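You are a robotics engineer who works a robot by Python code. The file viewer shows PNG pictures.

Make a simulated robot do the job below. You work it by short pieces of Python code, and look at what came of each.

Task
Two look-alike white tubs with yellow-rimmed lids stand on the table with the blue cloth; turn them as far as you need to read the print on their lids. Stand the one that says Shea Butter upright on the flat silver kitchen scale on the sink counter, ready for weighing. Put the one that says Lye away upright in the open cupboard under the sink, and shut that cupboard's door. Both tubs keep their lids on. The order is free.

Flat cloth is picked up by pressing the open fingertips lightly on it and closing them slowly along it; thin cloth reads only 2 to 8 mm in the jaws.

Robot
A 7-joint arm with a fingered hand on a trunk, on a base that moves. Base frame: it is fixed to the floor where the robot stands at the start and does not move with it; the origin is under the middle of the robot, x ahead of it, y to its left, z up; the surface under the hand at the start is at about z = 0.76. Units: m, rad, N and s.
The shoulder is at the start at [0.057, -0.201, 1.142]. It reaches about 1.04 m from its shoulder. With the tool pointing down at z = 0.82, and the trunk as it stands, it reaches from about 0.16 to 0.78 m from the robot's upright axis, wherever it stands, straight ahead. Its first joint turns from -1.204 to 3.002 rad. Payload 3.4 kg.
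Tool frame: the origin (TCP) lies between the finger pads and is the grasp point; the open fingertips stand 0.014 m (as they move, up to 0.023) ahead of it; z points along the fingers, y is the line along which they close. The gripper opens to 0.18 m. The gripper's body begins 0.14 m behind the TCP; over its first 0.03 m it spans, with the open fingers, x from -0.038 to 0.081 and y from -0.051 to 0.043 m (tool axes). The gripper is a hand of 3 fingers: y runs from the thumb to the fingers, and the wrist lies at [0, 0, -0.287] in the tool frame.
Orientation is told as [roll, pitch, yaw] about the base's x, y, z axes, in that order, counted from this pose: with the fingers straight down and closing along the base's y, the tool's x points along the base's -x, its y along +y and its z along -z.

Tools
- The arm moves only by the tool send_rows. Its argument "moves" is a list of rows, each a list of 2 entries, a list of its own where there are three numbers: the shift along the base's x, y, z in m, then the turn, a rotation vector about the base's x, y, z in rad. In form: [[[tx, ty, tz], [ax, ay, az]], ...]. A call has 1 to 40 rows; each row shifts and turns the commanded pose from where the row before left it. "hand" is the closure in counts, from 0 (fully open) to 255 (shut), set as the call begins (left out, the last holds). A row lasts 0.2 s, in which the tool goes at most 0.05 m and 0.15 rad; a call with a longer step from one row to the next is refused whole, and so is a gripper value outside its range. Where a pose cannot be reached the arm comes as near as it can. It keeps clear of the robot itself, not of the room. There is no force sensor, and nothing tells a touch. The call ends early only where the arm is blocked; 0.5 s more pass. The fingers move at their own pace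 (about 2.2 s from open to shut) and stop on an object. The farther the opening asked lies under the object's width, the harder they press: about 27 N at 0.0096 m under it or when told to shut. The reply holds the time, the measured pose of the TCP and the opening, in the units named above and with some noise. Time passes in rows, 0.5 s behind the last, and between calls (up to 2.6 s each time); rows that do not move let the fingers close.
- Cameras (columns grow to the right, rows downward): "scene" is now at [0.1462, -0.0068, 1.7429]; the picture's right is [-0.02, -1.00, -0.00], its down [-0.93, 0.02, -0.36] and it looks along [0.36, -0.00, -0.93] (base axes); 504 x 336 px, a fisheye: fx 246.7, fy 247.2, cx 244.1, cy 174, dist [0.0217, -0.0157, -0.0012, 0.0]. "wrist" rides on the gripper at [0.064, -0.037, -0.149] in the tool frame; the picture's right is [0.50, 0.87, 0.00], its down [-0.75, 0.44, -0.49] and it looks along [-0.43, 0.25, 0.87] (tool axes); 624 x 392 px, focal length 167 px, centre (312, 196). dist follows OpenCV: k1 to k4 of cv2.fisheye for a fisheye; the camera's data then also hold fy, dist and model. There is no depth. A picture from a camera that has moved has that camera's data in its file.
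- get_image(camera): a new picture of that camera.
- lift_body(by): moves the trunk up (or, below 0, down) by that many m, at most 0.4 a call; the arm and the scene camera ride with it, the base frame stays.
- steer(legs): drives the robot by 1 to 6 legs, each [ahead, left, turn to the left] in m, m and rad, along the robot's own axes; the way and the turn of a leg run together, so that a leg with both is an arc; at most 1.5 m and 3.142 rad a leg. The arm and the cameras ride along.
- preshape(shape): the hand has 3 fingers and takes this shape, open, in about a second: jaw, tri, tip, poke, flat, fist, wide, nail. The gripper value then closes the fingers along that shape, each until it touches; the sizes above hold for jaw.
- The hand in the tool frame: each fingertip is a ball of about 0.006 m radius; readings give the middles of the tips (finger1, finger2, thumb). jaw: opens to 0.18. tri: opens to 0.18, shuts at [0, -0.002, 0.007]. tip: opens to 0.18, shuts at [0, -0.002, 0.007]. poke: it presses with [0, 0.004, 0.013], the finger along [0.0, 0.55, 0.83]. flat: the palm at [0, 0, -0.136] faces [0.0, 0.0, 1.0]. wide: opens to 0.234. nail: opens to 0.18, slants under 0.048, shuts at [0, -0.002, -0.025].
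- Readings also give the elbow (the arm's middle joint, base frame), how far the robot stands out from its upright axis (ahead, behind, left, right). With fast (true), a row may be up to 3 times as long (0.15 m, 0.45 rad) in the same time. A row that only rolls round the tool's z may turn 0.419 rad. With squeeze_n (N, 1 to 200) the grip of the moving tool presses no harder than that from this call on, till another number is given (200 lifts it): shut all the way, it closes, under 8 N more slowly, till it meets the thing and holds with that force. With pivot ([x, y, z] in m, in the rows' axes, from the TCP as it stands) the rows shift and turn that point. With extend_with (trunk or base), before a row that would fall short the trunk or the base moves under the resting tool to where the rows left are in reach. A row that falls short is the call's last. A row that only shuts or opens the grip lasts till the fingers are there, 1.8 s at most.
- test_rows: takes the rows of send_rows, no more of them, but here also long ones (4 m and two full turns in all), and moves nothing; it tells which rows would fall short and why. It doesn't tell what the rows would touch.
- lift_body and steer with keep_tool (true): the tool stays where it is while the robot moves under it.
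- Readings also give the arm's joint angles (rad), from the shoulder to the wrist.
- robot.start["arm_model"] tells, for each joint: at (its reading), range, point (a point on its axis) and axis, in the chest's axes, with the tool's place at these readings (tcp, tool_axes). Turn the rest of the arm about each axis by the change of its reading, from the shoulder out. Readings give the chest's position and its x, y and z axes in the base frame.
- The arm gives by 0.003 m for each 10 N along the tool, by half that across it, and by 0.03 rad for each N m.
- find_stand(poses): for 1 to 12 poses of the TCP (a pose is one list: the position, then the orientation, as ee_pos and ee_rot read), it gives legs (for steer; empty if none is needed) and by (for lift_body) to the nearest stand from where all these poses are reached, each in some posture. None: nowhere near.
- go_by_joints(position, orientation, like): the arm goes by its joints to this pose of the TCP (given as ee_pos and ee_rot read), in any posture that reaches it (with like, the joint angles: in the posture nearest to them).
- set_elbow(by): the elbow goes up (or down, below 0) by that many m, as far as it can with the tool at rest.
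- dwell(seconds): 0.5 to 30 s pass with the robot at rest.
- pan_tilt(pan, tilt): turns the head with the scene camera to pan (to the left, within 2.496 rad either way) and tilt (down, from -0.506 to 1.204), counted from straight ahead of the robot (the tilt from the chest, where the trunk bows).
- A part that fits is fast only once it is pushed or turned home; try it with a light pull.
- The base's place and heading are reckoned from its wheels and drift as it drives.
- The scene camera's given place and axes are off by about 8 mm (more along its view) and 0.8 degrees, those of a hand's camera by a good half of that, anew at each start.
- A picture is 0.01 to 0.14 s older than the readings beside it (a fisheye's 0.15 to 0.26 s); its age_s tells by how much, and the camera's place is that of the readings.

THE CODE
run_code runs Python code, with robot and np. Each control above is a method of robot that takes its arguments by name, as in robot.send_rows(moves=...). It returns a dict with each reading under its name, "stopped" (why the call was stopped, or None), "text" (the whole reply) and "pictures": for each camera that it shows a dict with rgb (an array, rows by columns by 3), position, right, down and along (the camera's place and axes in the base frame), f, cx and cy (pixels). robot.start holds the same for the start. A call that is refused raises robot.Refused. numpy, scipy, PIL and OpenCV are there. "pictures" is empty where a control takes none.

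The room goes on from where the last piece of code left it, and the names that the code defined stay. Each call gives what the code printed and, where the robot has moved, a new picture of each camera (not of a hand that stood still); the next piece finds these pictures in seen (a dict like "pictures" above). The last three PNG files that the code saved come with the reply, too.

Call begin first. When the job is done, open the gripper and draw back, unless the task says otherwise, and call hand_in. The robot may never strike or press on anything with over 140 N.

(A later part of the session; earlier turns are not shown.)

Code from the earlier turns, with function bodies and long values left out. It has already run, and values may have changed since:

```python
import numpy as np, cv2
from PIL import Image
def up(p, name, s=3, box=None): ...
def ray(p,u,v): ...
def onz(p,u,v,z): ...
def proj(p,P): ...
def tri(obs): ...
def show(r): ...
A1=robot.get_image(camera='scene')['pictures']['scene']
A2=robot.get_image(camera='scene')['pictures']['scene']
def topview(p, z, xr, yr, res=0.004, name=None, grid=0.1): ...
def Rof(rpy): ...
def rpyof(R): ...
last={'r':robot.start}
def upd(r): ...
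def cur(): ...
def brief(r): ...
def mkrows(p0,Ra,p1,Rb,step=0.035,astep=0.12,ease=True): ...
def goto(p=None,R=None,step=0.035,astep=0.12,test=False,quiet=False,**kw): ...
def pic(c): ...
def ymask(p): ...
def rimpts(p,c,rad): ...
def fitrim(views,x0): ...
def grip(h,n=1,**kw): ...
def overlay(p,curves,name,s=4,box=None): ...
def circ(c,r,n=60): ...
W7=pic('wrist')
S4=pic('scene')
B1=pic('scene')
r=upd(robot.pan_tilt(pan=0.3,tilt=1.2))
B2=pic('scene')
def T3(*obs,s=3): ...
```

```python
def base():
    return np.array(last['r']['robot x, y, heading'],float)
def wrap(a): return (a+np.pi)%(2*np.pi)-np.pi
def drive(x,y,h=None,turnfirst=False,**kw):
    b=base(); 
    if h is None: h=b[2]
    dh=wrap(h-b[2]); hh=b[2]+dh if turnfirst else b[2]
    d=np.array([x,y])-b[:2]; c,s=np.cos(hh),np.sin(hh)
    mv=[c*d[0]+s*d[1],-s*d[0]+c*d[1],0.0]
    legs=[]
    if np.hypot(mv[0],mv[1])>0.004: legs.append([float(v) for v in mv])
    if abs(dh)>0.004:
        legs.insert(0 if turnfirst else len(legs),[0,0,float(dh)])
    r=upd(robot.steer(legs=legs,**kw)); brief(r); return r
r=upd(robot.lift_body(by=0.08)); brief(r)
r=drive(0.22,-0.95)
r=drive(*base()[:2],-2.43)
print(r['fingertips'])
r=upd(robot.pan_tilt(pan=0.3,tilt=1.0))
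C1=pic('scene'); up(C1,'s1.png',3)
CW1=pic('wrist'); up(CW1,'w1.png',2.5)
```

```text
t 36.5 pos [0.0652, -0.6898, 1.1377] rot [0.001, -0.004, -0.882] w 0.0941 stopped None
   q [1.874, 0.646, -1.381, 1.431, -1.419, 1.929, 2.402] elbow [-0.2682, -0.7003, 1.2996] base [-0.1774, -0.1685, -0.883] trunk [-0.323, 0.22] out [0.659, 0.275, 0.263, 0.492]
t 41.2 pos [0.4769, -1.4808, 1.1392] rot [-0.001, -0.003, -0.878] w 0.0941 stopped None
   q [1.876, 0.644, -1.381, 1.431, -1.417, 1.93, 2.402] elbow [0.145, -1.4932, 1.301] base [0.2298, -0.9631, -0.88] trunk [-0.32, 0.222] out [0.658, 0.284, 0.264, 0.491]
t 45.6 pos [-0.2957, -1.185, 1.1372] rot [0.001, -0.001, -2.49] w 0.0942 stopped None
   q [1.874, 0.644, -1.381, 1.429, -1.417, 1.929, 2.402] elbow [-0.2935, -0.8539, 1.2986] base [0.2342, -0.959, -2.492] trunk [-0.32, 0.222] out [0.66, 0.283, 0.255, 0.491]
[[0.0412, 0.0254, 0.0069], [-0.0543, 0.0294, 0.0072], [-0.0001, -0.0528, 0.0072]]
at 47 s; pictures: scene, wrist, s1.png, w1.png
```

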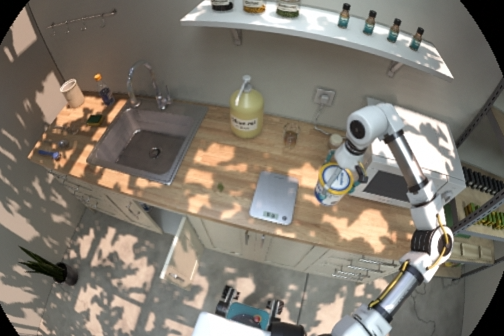

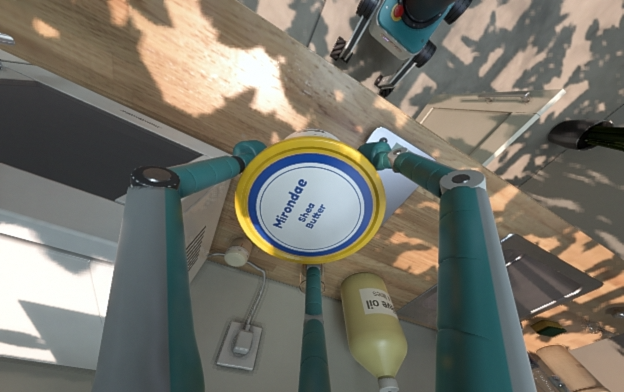

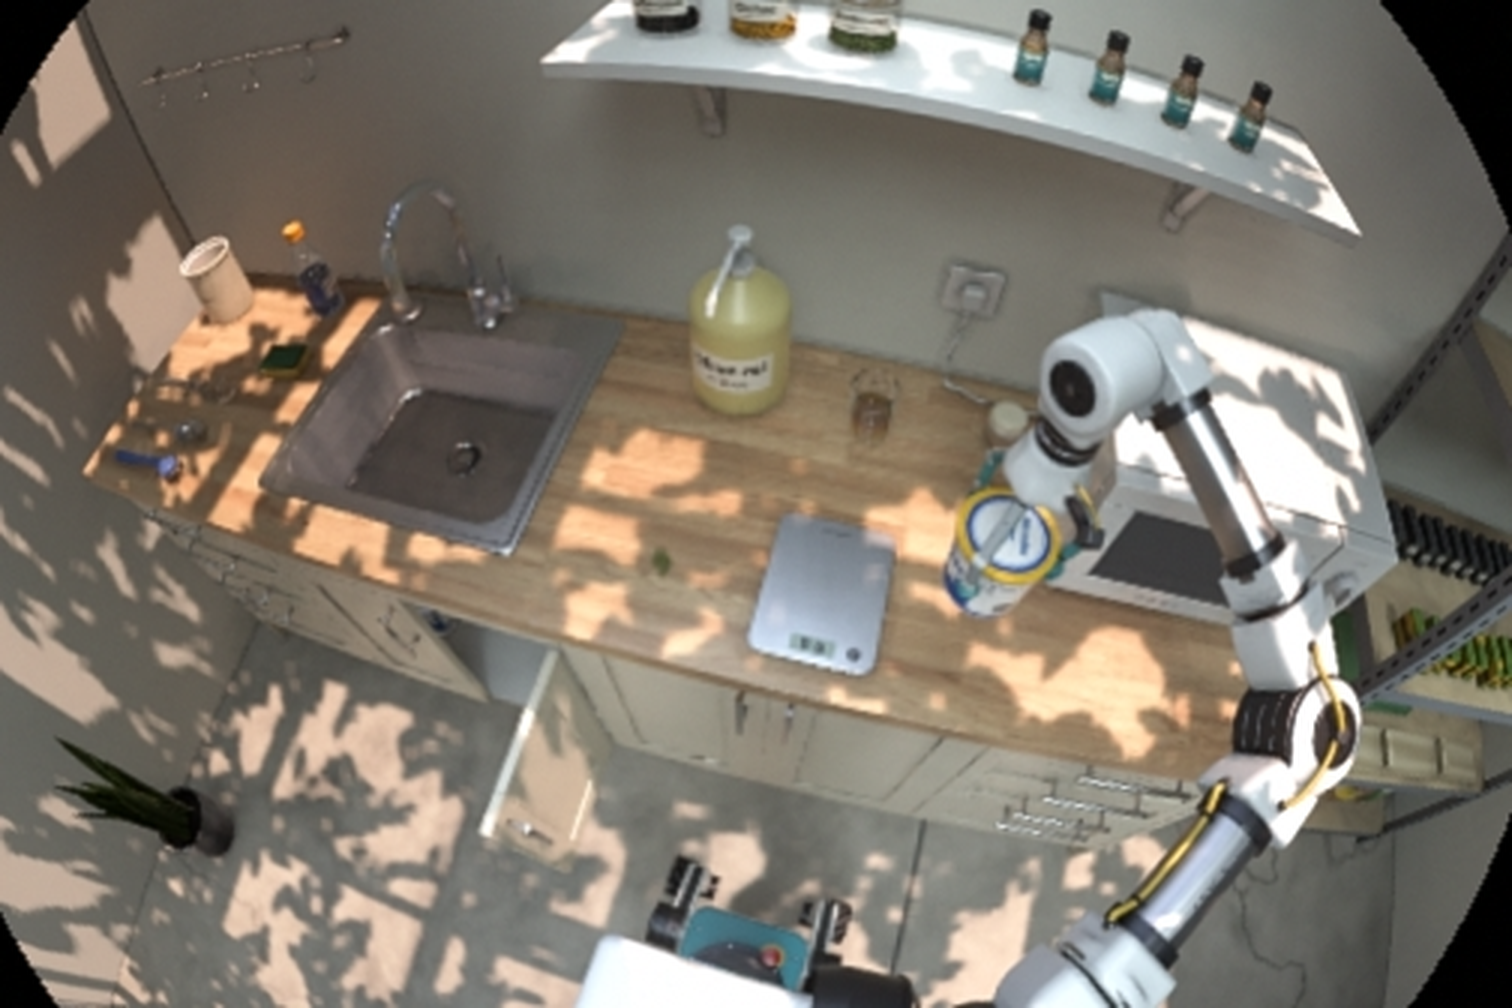

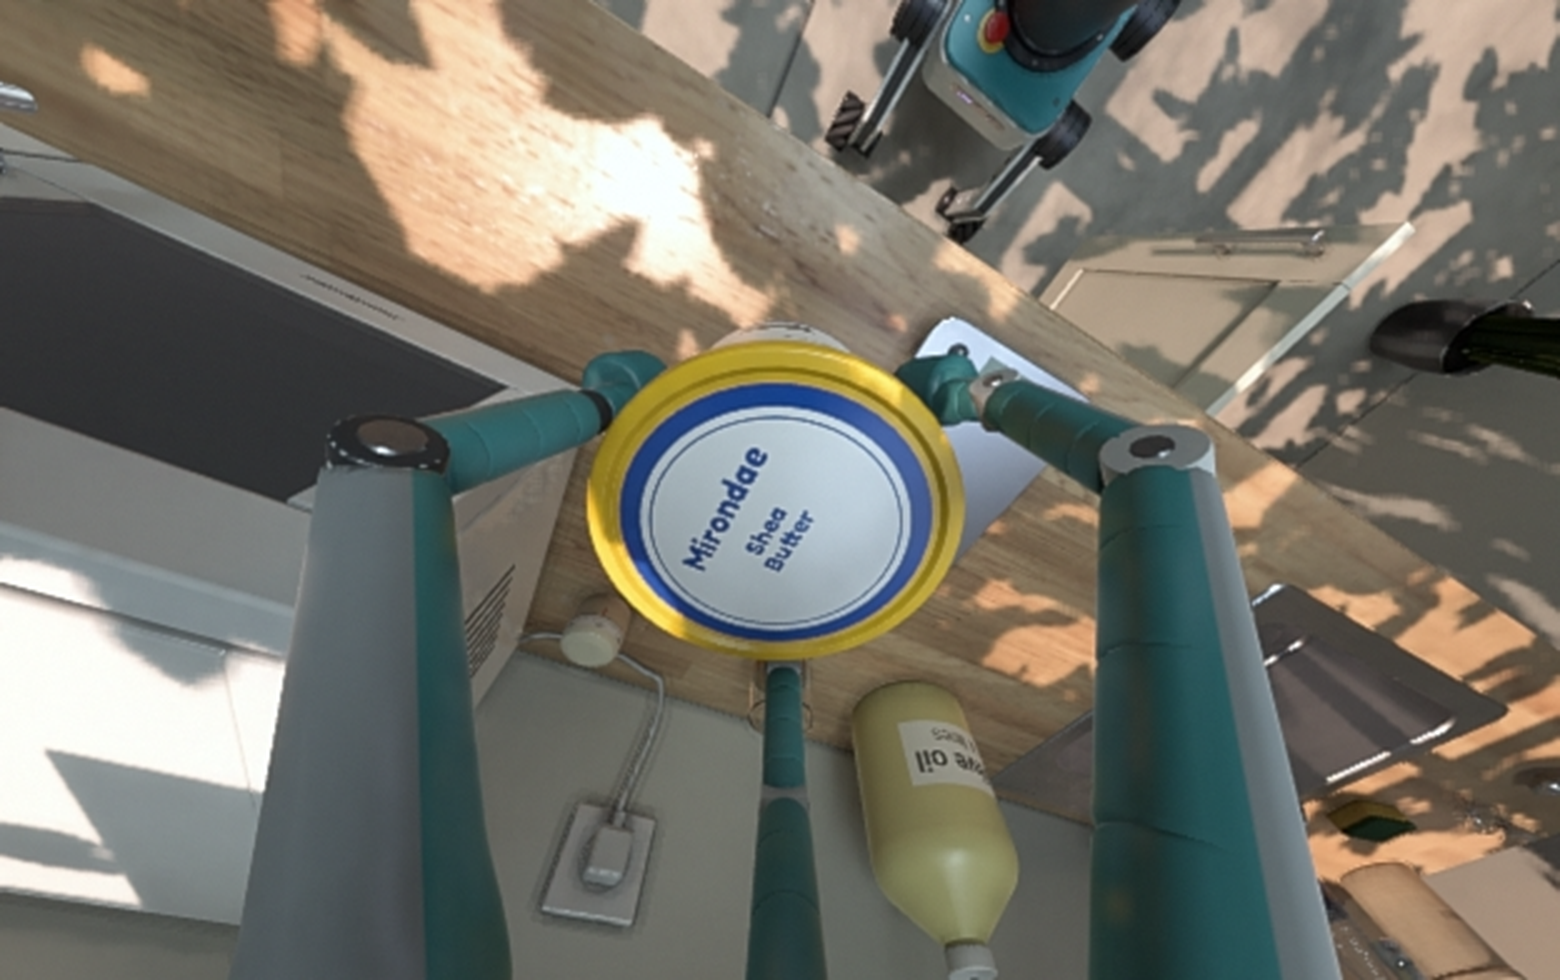

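```python
def O3(p,u,v,z,s=3): return onz(p,(u+0.5)/s-0.5,(v+0.5)/s-0.5,z)
sc=O3(C1,825,592,0.94); print(sc)
h=base()[2]; fw=np.array([np.cos(h),np.sin(h),0]); lf=np.array([-np.sin(h),np.cos(h),0])
Rd=Rof([0,0,h])
p=sc.copy(); p[2]=1.137
r=goto(p-0.16*fw-0.03*lf,Rd); CW2=pic('wrist'); up(CW2,'w1.png',2.5); C2=pic('scene')
r=goto(p+0.06*fw+0.1*lf,test=True)
```

```text
[-0.19908675 -1.3363771   0.94      ]
t 48.6 pos [-0.0899, -1.2169, 1.1384] rot [0.0, -0.003, -2.492] w 0.0942 stopped None
   q [2.107, 0.456, -1.593, 1.761, -1.117, 1.674, 2.894] elbow [-0.2577, -0.9092, 1.3777] base [0.2342, -0.959, -2.492] trunk [-0.32, 0.222] out [0.52, 0.282, 0.255, 0.408]
every row is in reach
fingertips at the last pose, as now bent (base frame): [[-0.138, -1.444, 1.129], [-0.211, -1.507, 1.129], [-0.218, -1.409, 1.129]]
at 49 s; pictures: scene, wrist, w1.png
```

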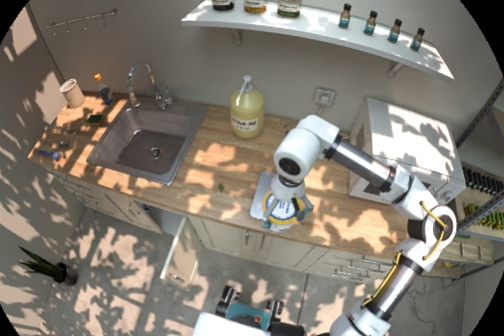

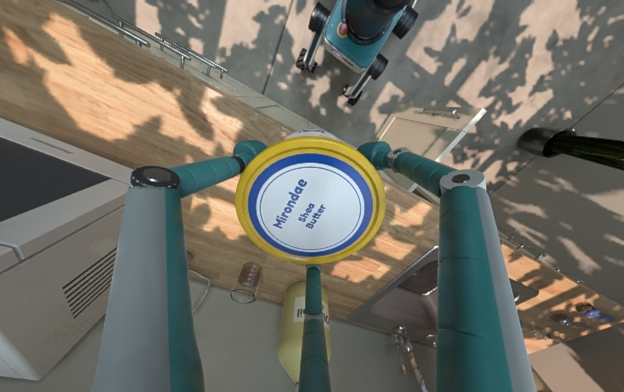

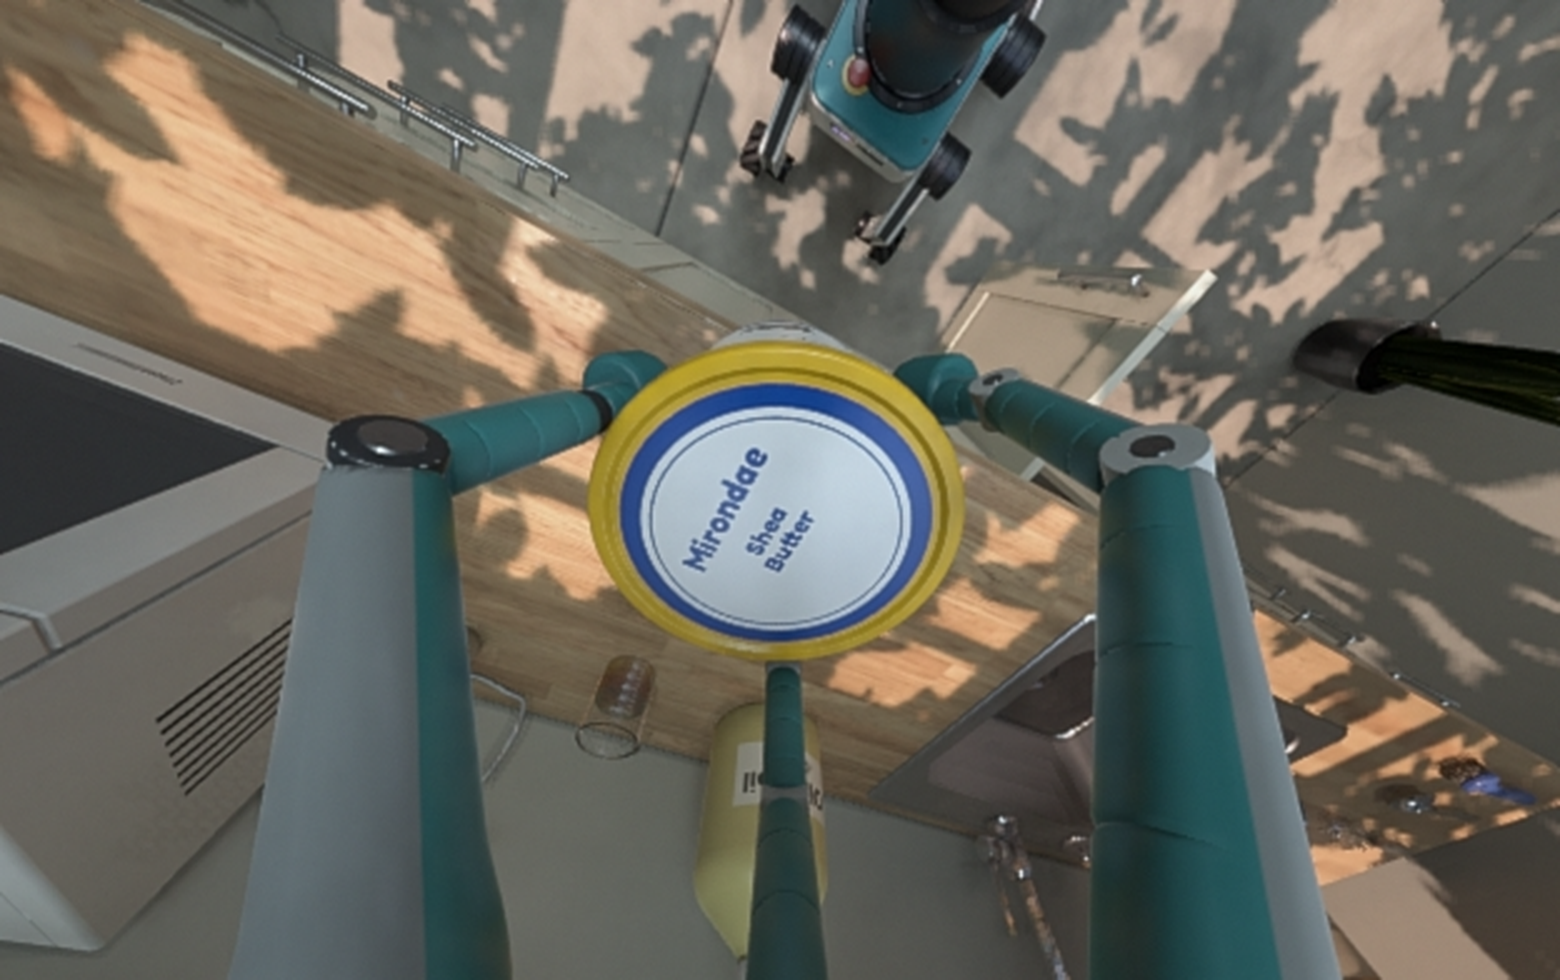

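```python
a=T3((C1,541,65),(A1,1049,143),(A2,318,168)); b=T3((C1,1358,235),(A1,1428,335),(A2,722,157),(B1,1286,160))
nn=np.array([-0.764,-0.646,0]); uu=np.array([0.646,-0.764,0])
print((a-sc)@nn,(b-sc)@nn)
p=sc.copy(); p[2]=1.09
r=goto(p+0.0*fw+0.0*lf,Rd); CW3=pic('wrist'); up(CW3,'w1.png',2.5)
r=goto(p+0.0*fw+0.13*lf,Rd); CW4=pic('wrist'); up(CW4,'w2.png',2.5)
```

```text
[-0.123 -1.789  1.524] [[0.6, -0.8], [-0.1, 0.3], [-0.3, 0.1]]
[-0.693 -1.101  1.521] [[-0.6, 1.0], [0.1, -0.7], [0.2, -0.4], [0.2, 0.4]]
0.233740281709924 0.22488488712649135
t 50.3 pos [-0.1977, -1.3358, 1.0878] rot [0.002, 0.001, -2.49] w 0.0942 stopped None
   q [1.972, 0.276, -1.681, 1.257, -1.255, 1.66, 2.545] elbow [-0.2486, -0.9831, 1.3372] base [0.234, -0.9591, -2.492] trunk [-0.32, 0.222] out [0.673, 0.282, 0.256, 0.354]
t 51.9 pos [-0.1204, -1.4387, 1.0916] rot [0.0, 0.0, -2.49] w 0.0941 stopped None
   q [1.963, -0.054, -1.676, 0.93, -1.232, 1.672, 2.553] elbow [-0.1757, -1.0891, 1.335] base [0.234, -0.9589, -2.492] trunk [-0.32, 0.222] out [0.675, 0.281, 0.255, 0.264]
at 52 s; pictures: scene, wrist, w1.png, w2.png
```

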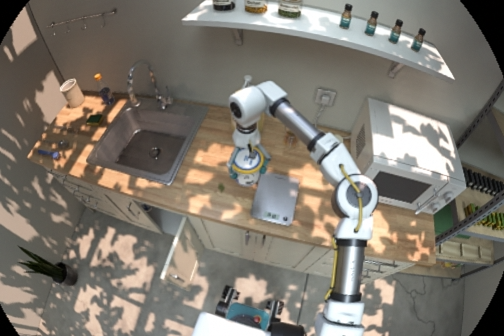

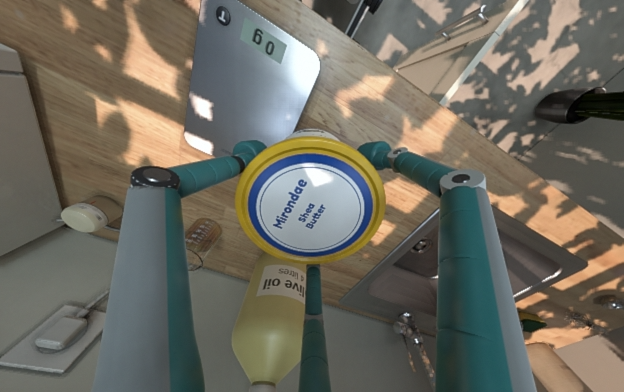

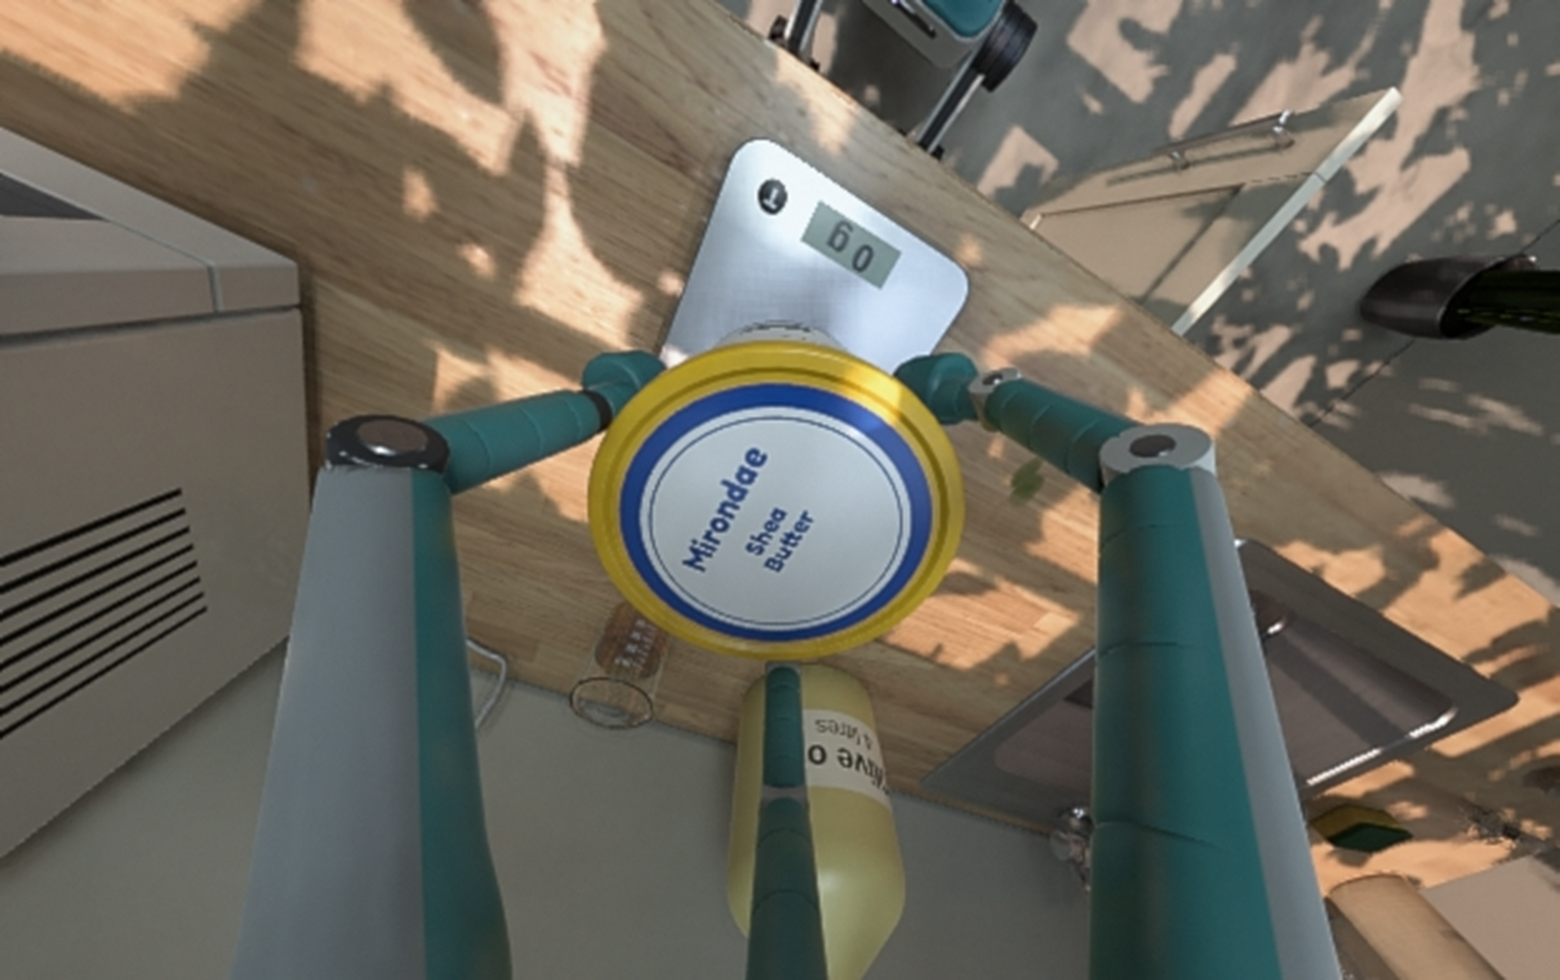

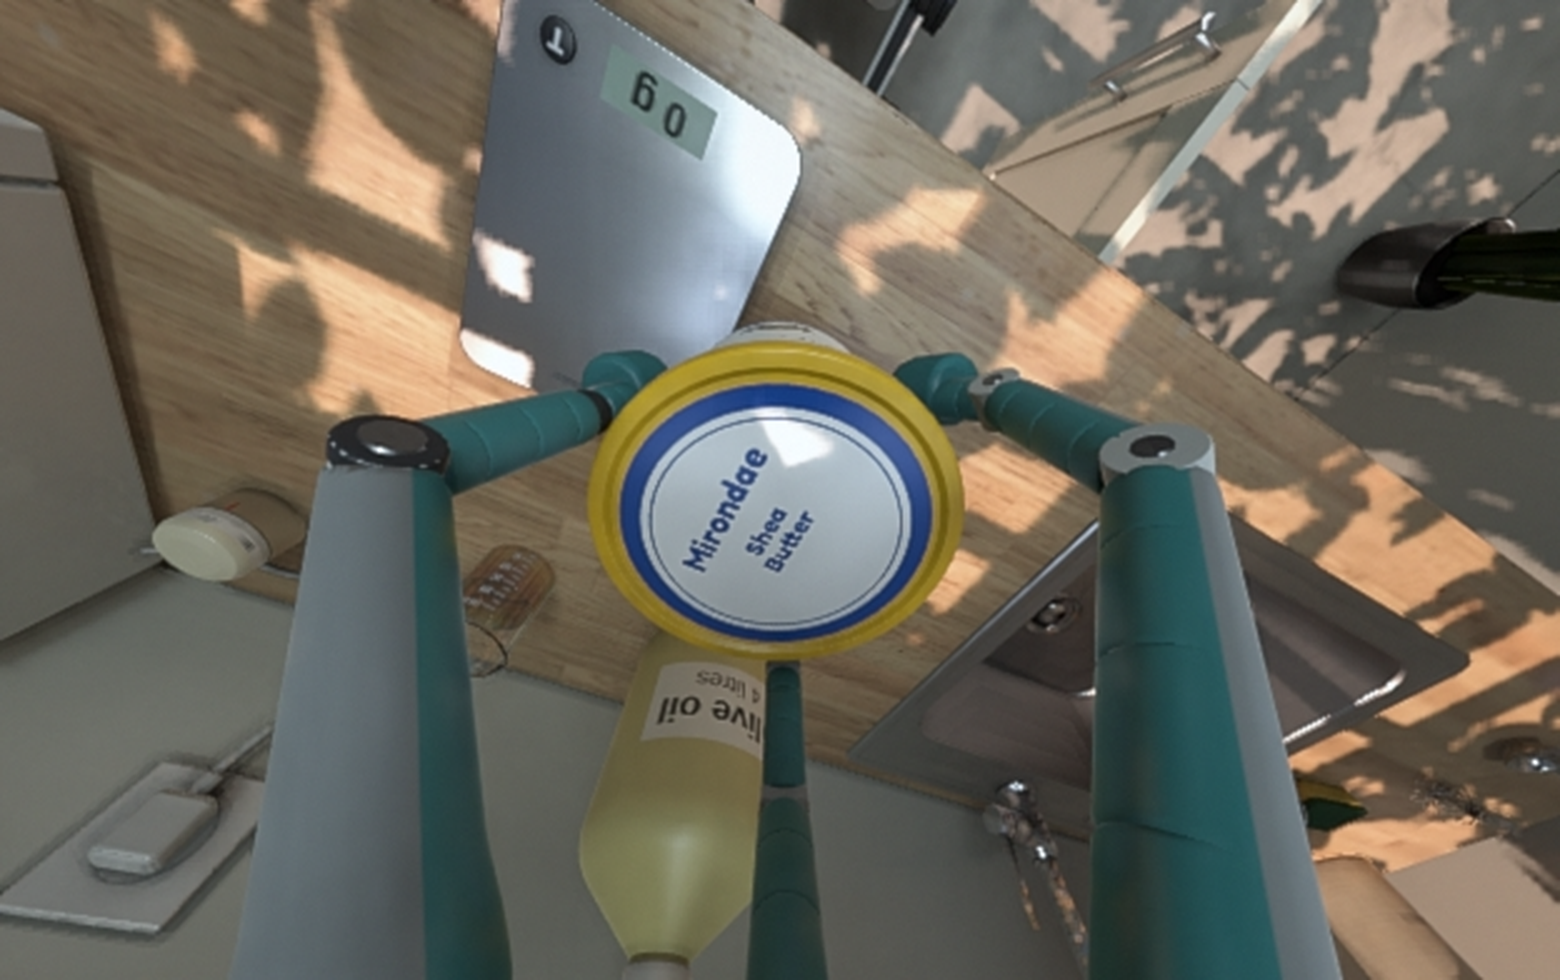

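```python
def TW(*obs): return T3(*obs,s=2.5)
TW((CW3,772,196),(CW4,558,40),(CW1,958,352))
TW((CW3,820,201),(CW4,613,45))
TW((CW3,901,252),(CW4,717,113))
TW((CW3,881,289),(CW4,702,160))
d=TW((CW3,801,240),(CW4,600,97))
print('counter'); TW((CW3,968,247),(CW4,805,115))
print('door top outer'); TW((CW1,1413,228),(CW2,1213,274),(CW3,1399,94))
zs=d[2]
topview(CW4,zs,(-0.4,0.0),(-1.55,-1.15),0.0005,'t1.png',0.05)
topview(C1,zs,(-0.4,0.0),(-1.55,-1.15),0.0005,'t2.png',0.05)
```

```text
[-0.162 -1.237  0.936] [[0.3, 0.3], [0.0, -1.2], [-0.5, 0.3]]
[-0.137 -1.25   0.934] [[-0.3, 0.2], [0.2, -0.3]]
[-0.099 -1.295  0.933] [[-0.4, 0.4], [0.3, -0.5]]
[-0.116 -1.31   0.934] [[-0.3, 0.3], [0.3, -0.4]]
[-0.155 -1.264  0.934] [[-0.3, 0.4], [0.3, -0.5]]
counter
[-0.052 -1.311  0.913] [[-0.3, 0.1], [0.2, -0.2]]
door top outer
[ 0.401 -1.366  0.73 ] [[-0.5, -0.7], [-0.3, 0.5], [1.1, -0.0]]
at 52 s; pictures: t1.png, t2.png
```

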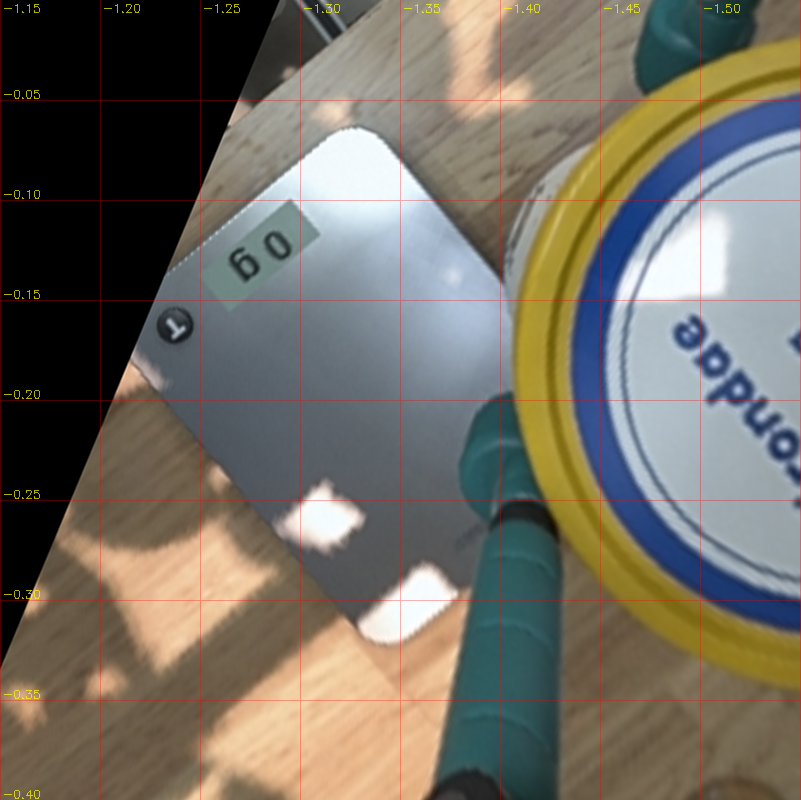

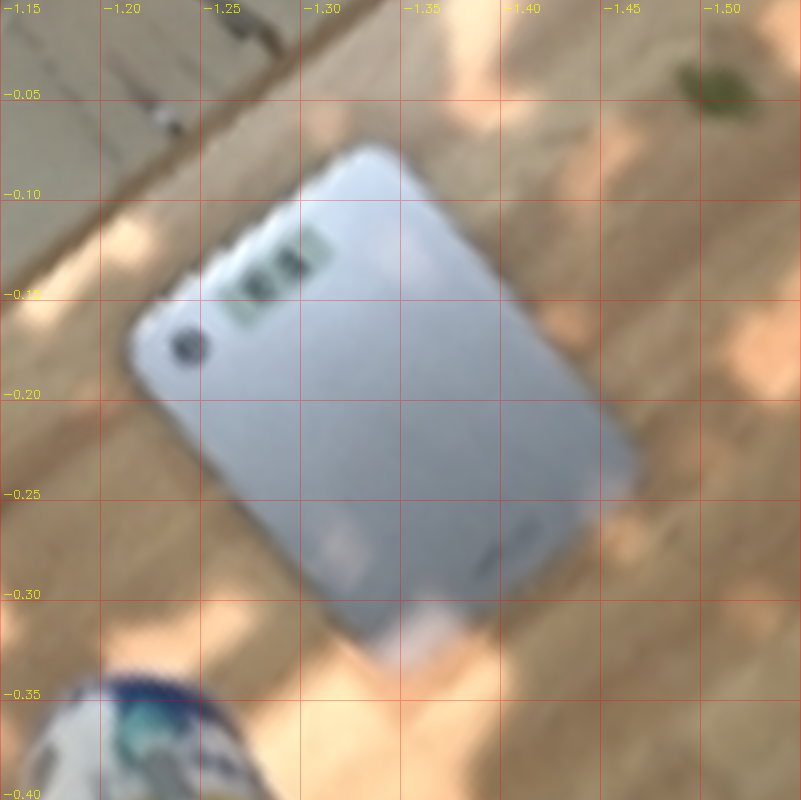

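```python
PS=np.array([-0.203,-1.344,1.09])
r=goto(PS,Rd,step=0.03)
r=goto([PS[0],PS[1],1.018],Rd,step=0.015)
CW5=pic('wrist'); up(CW5,'w1.png',2.5)
```

```text
t 53.6 pos [-0.2037, -1.3466, 1.0915] rot [-0.004, 0.003, -2.499] w 0.0941 stopped None
   q [1.967, 0.239, -1.679, 1.183, -1.26, 1.676, 2.522] elbow [-0.2429, -0.9946, 1.3367] base [0.2341, -0.9591, -2.492] trunk [-0.32, 0.222] out [0.685, 0.282, 0.255, 0.341]
t 55.2 pos [-0.2033, -1.343, 1.0163] rot [-0.001, -0.002, -2.488] w 0.0941 stopped None
   q [1.876, 0.276, -1.724, 1.283, -1.323, 1.56, 2.557] elbow [-0.2548, -0.9917, 1.3038] base [0.2341, -0.959, -2.492] trunk [-0.32, 0.222] out [0.68, 0.282, 0.255, 0.355]
at 55 s; pictures: scene, wrist, w1.png
```

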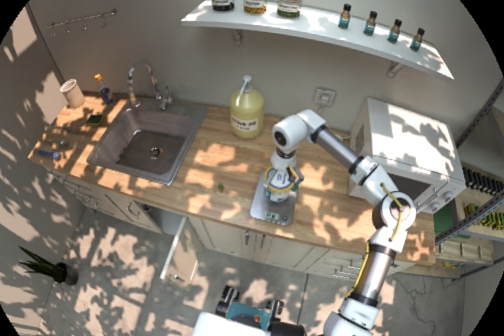

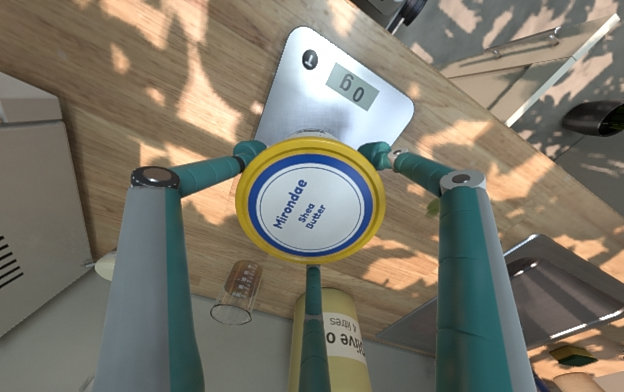

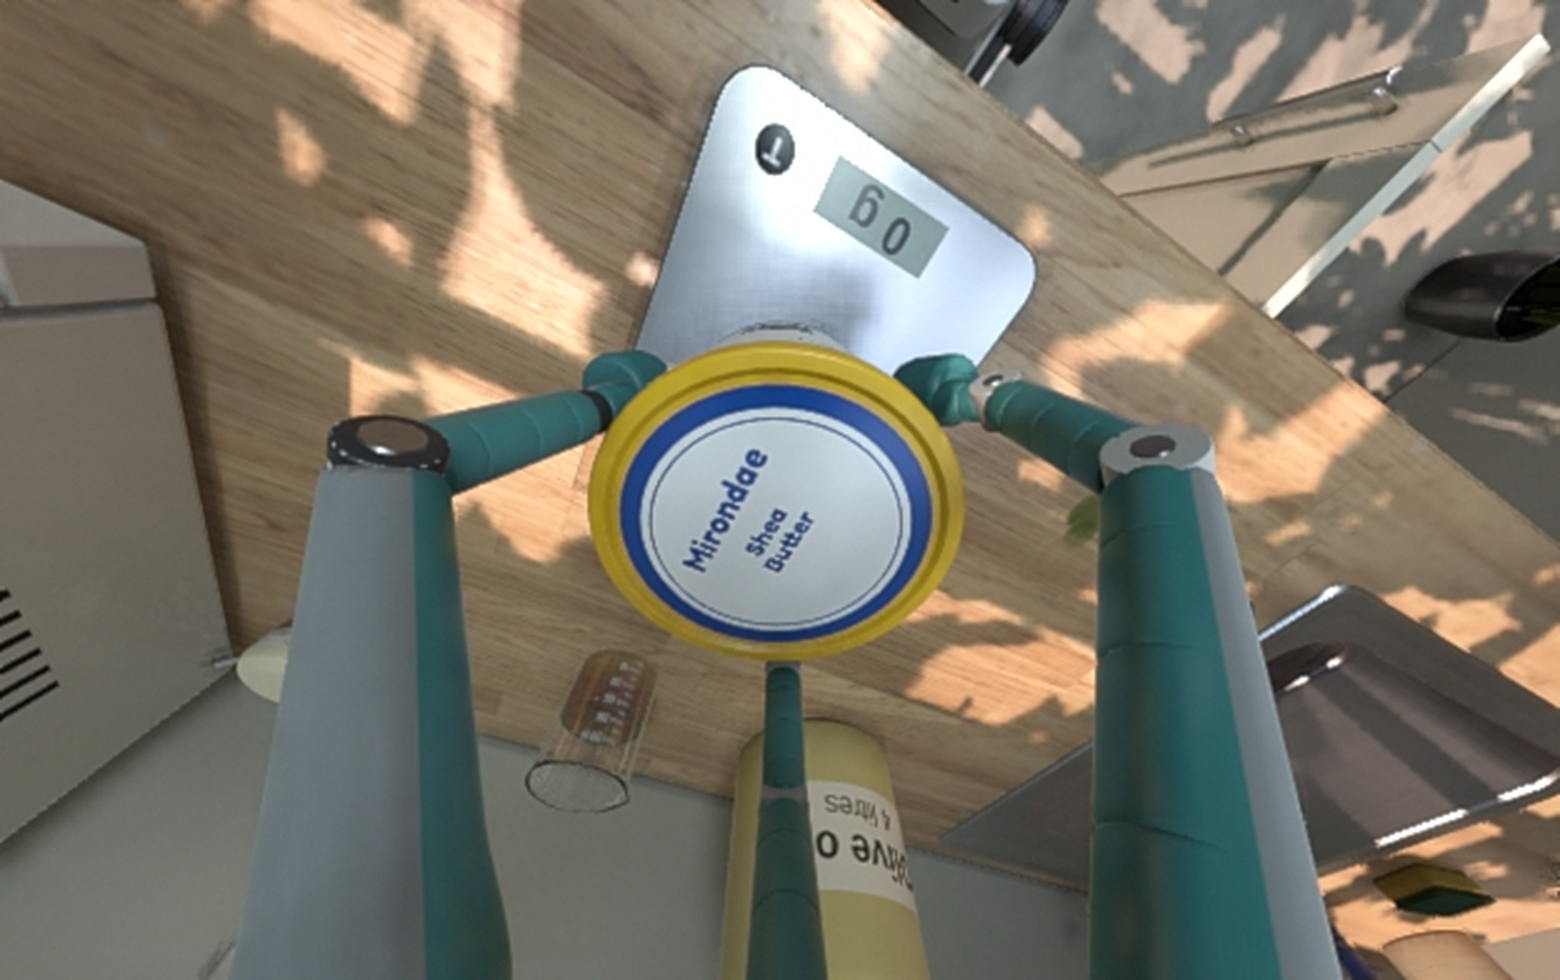

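```python
def rel(d,n=1,w=(0,0,0),**kw):
    rows=[[(np.array(d,float)/n).tolist(),(np.array(w,float)/n).tolist()]]*n
    r=upd(robot.send_rows(moves=rows,**kw)); return r
tiles=[]
for dz in [0.004,0.003,0.003]:
    r=rel([0,0,-dz],2); print(r['ee_pos'],r['fingertips'])
    w=pic('wrist'); tiles.append(cv2.resize(np.asarray(w['rgb'])[40:150,280:420][::-1,::-1].astype(np.uint8),None,fx=3,fy=3,interpolation=cv2.INTER_CUBIC))
Image.fromarray(np.hstack(tiles)).save('w1.png')
```

```text
[-0.2043, -1.3421, 1.0134] [[0.0415, 0.0242, 0.0066], [-0.054, 0.0297, 0.0076], [-0.0001, -0.0528, 0.0072]]
[-0.2028, -1.3436, 1.0097] [[0.0415, 0.0242, 0.0066], [-0.054, 0.0297, 0.0076], [-0.0001, -0.0528, 0.0072]]
[-0.2016, -1.3432, 1.0055] [[0.0415, 0.0242, 0.0066], [-0.054, 0.0297, 0.0076], [-0.0001, -0.0528, 0.0072]]
at 58 s; pictures: scene, wrist, w1.png
```

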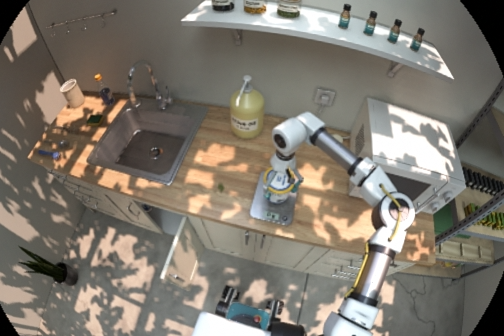

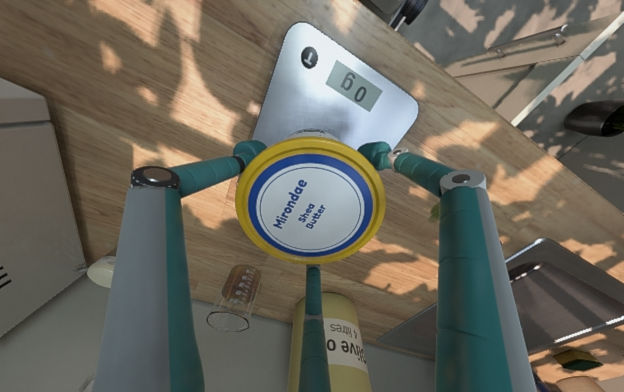

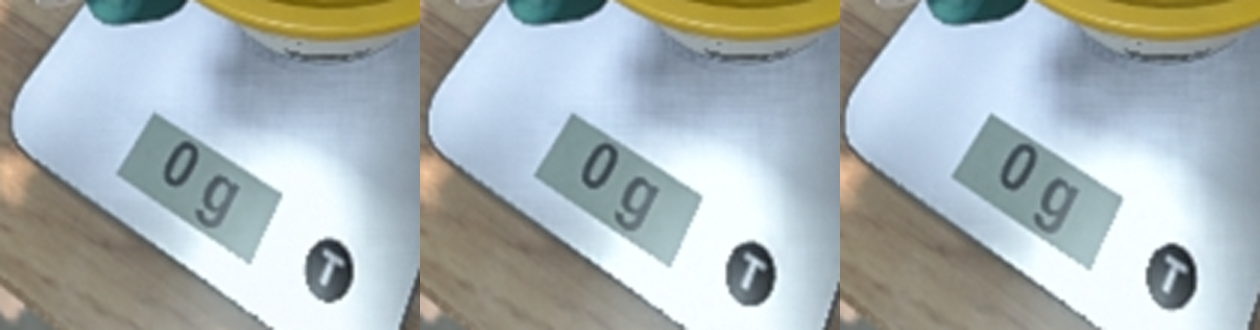

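```python
tiles=[]
for dz in [0.002,0.002]:
    r=rel([0,0,-dz],2); print(r['ee_pos'],r['fingertips'])
    r=upd(robot.dwell(seconds=0.5))
    w=pic('wrist'); tiles.append(cv2.resize(np.asarray(w['rgb'])[40:150,280:420][::-1,::-1].astype(np.uint8),None,fx=4,fy=4,interpolation=cv2.INTER_CUBIC))
Image.fromarray(np.hstack(tiles)).save('w1.png')
```

```text
[-0.203, -1.343, 1.0049] [[0.0415, 0.0242, 0.0066], [-0.054, 0.0297, 0.0076], [-0.0001, -0.0528, 0.0072]]
[-0.2036, -1.3435, 1.0028] [[0.0415, 0.0242, 0.0066], [-0.054, 0.0297, 0.0076], [-0.0001, -0.0528, 0.0072]]
at 60 s; pictures: scene, wrist, w1.png
```

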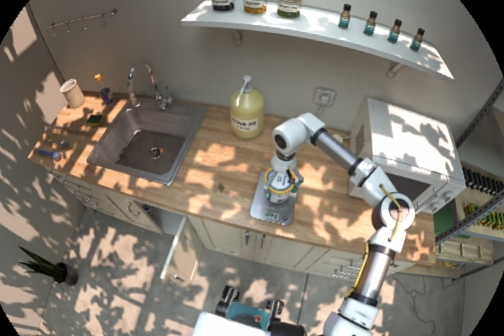

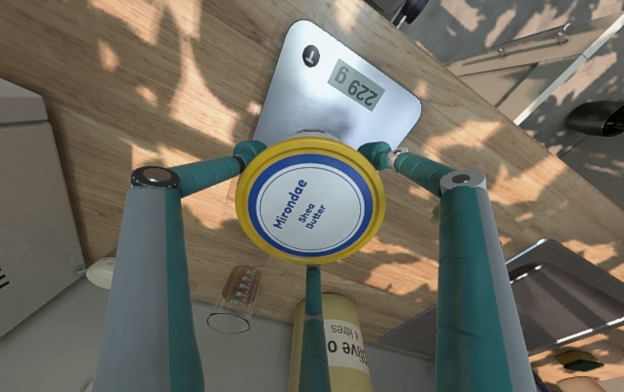

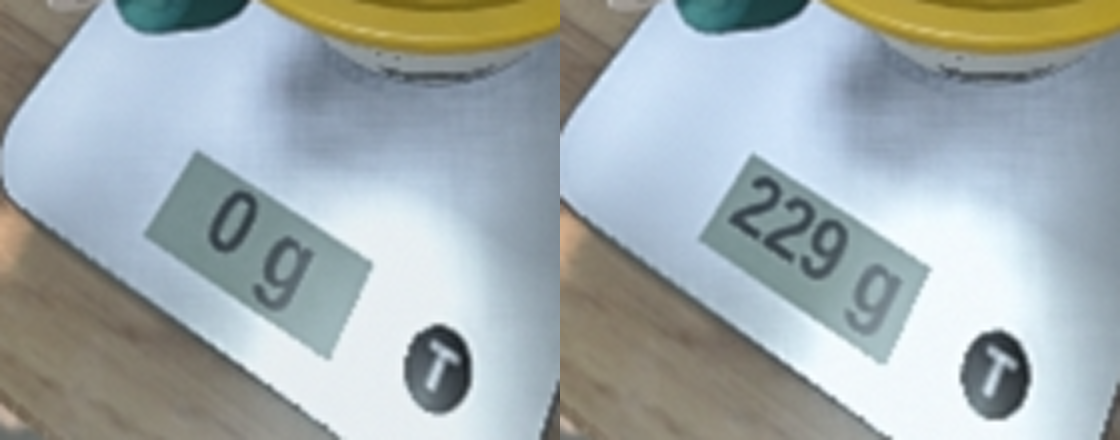

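```python
r=rel([0,0,-0.001],1)
r=grip(95,3); r=grip(25,3)
w=pic('wrist'); up(w,'w1.png',2.5)
p,R=cur()
r=goto(p+[0,0,0.11],step=0.025)
CW6=pic('wrist'); up(CW6,'w2.png',2.5)
```

```text
grip 0.1118 [[0.0542, 0.0313, 0.0066], [-0.0546, 0.0326, 0.0071], [-0.0005, -0.0629, 0.0072]] None
grip 0.1621 [[0.0753, 0.0435, 0.0069], [-0.075, 0.044, 0.0067], [0.0002, -0.0884, 0.0058]] None
t 67.0 pos [-0.2015, -1.3422, 1.11] rot [0.002, -0.005, -2.489] w 0.1621 stopped None
   q [1.988, 0.251, -1.663, 1.192, -1.251, 1.696, 2.515] elbow [-0.2402, -0.9906, 1.3473] base [0.2341, -0.959, -2.492] trunk [-0.32, 0.222] out [0.68, 0.282, 0.255, 0.344]
at 67 s; pictures: scene, wrist, w1.png, w2.png
```

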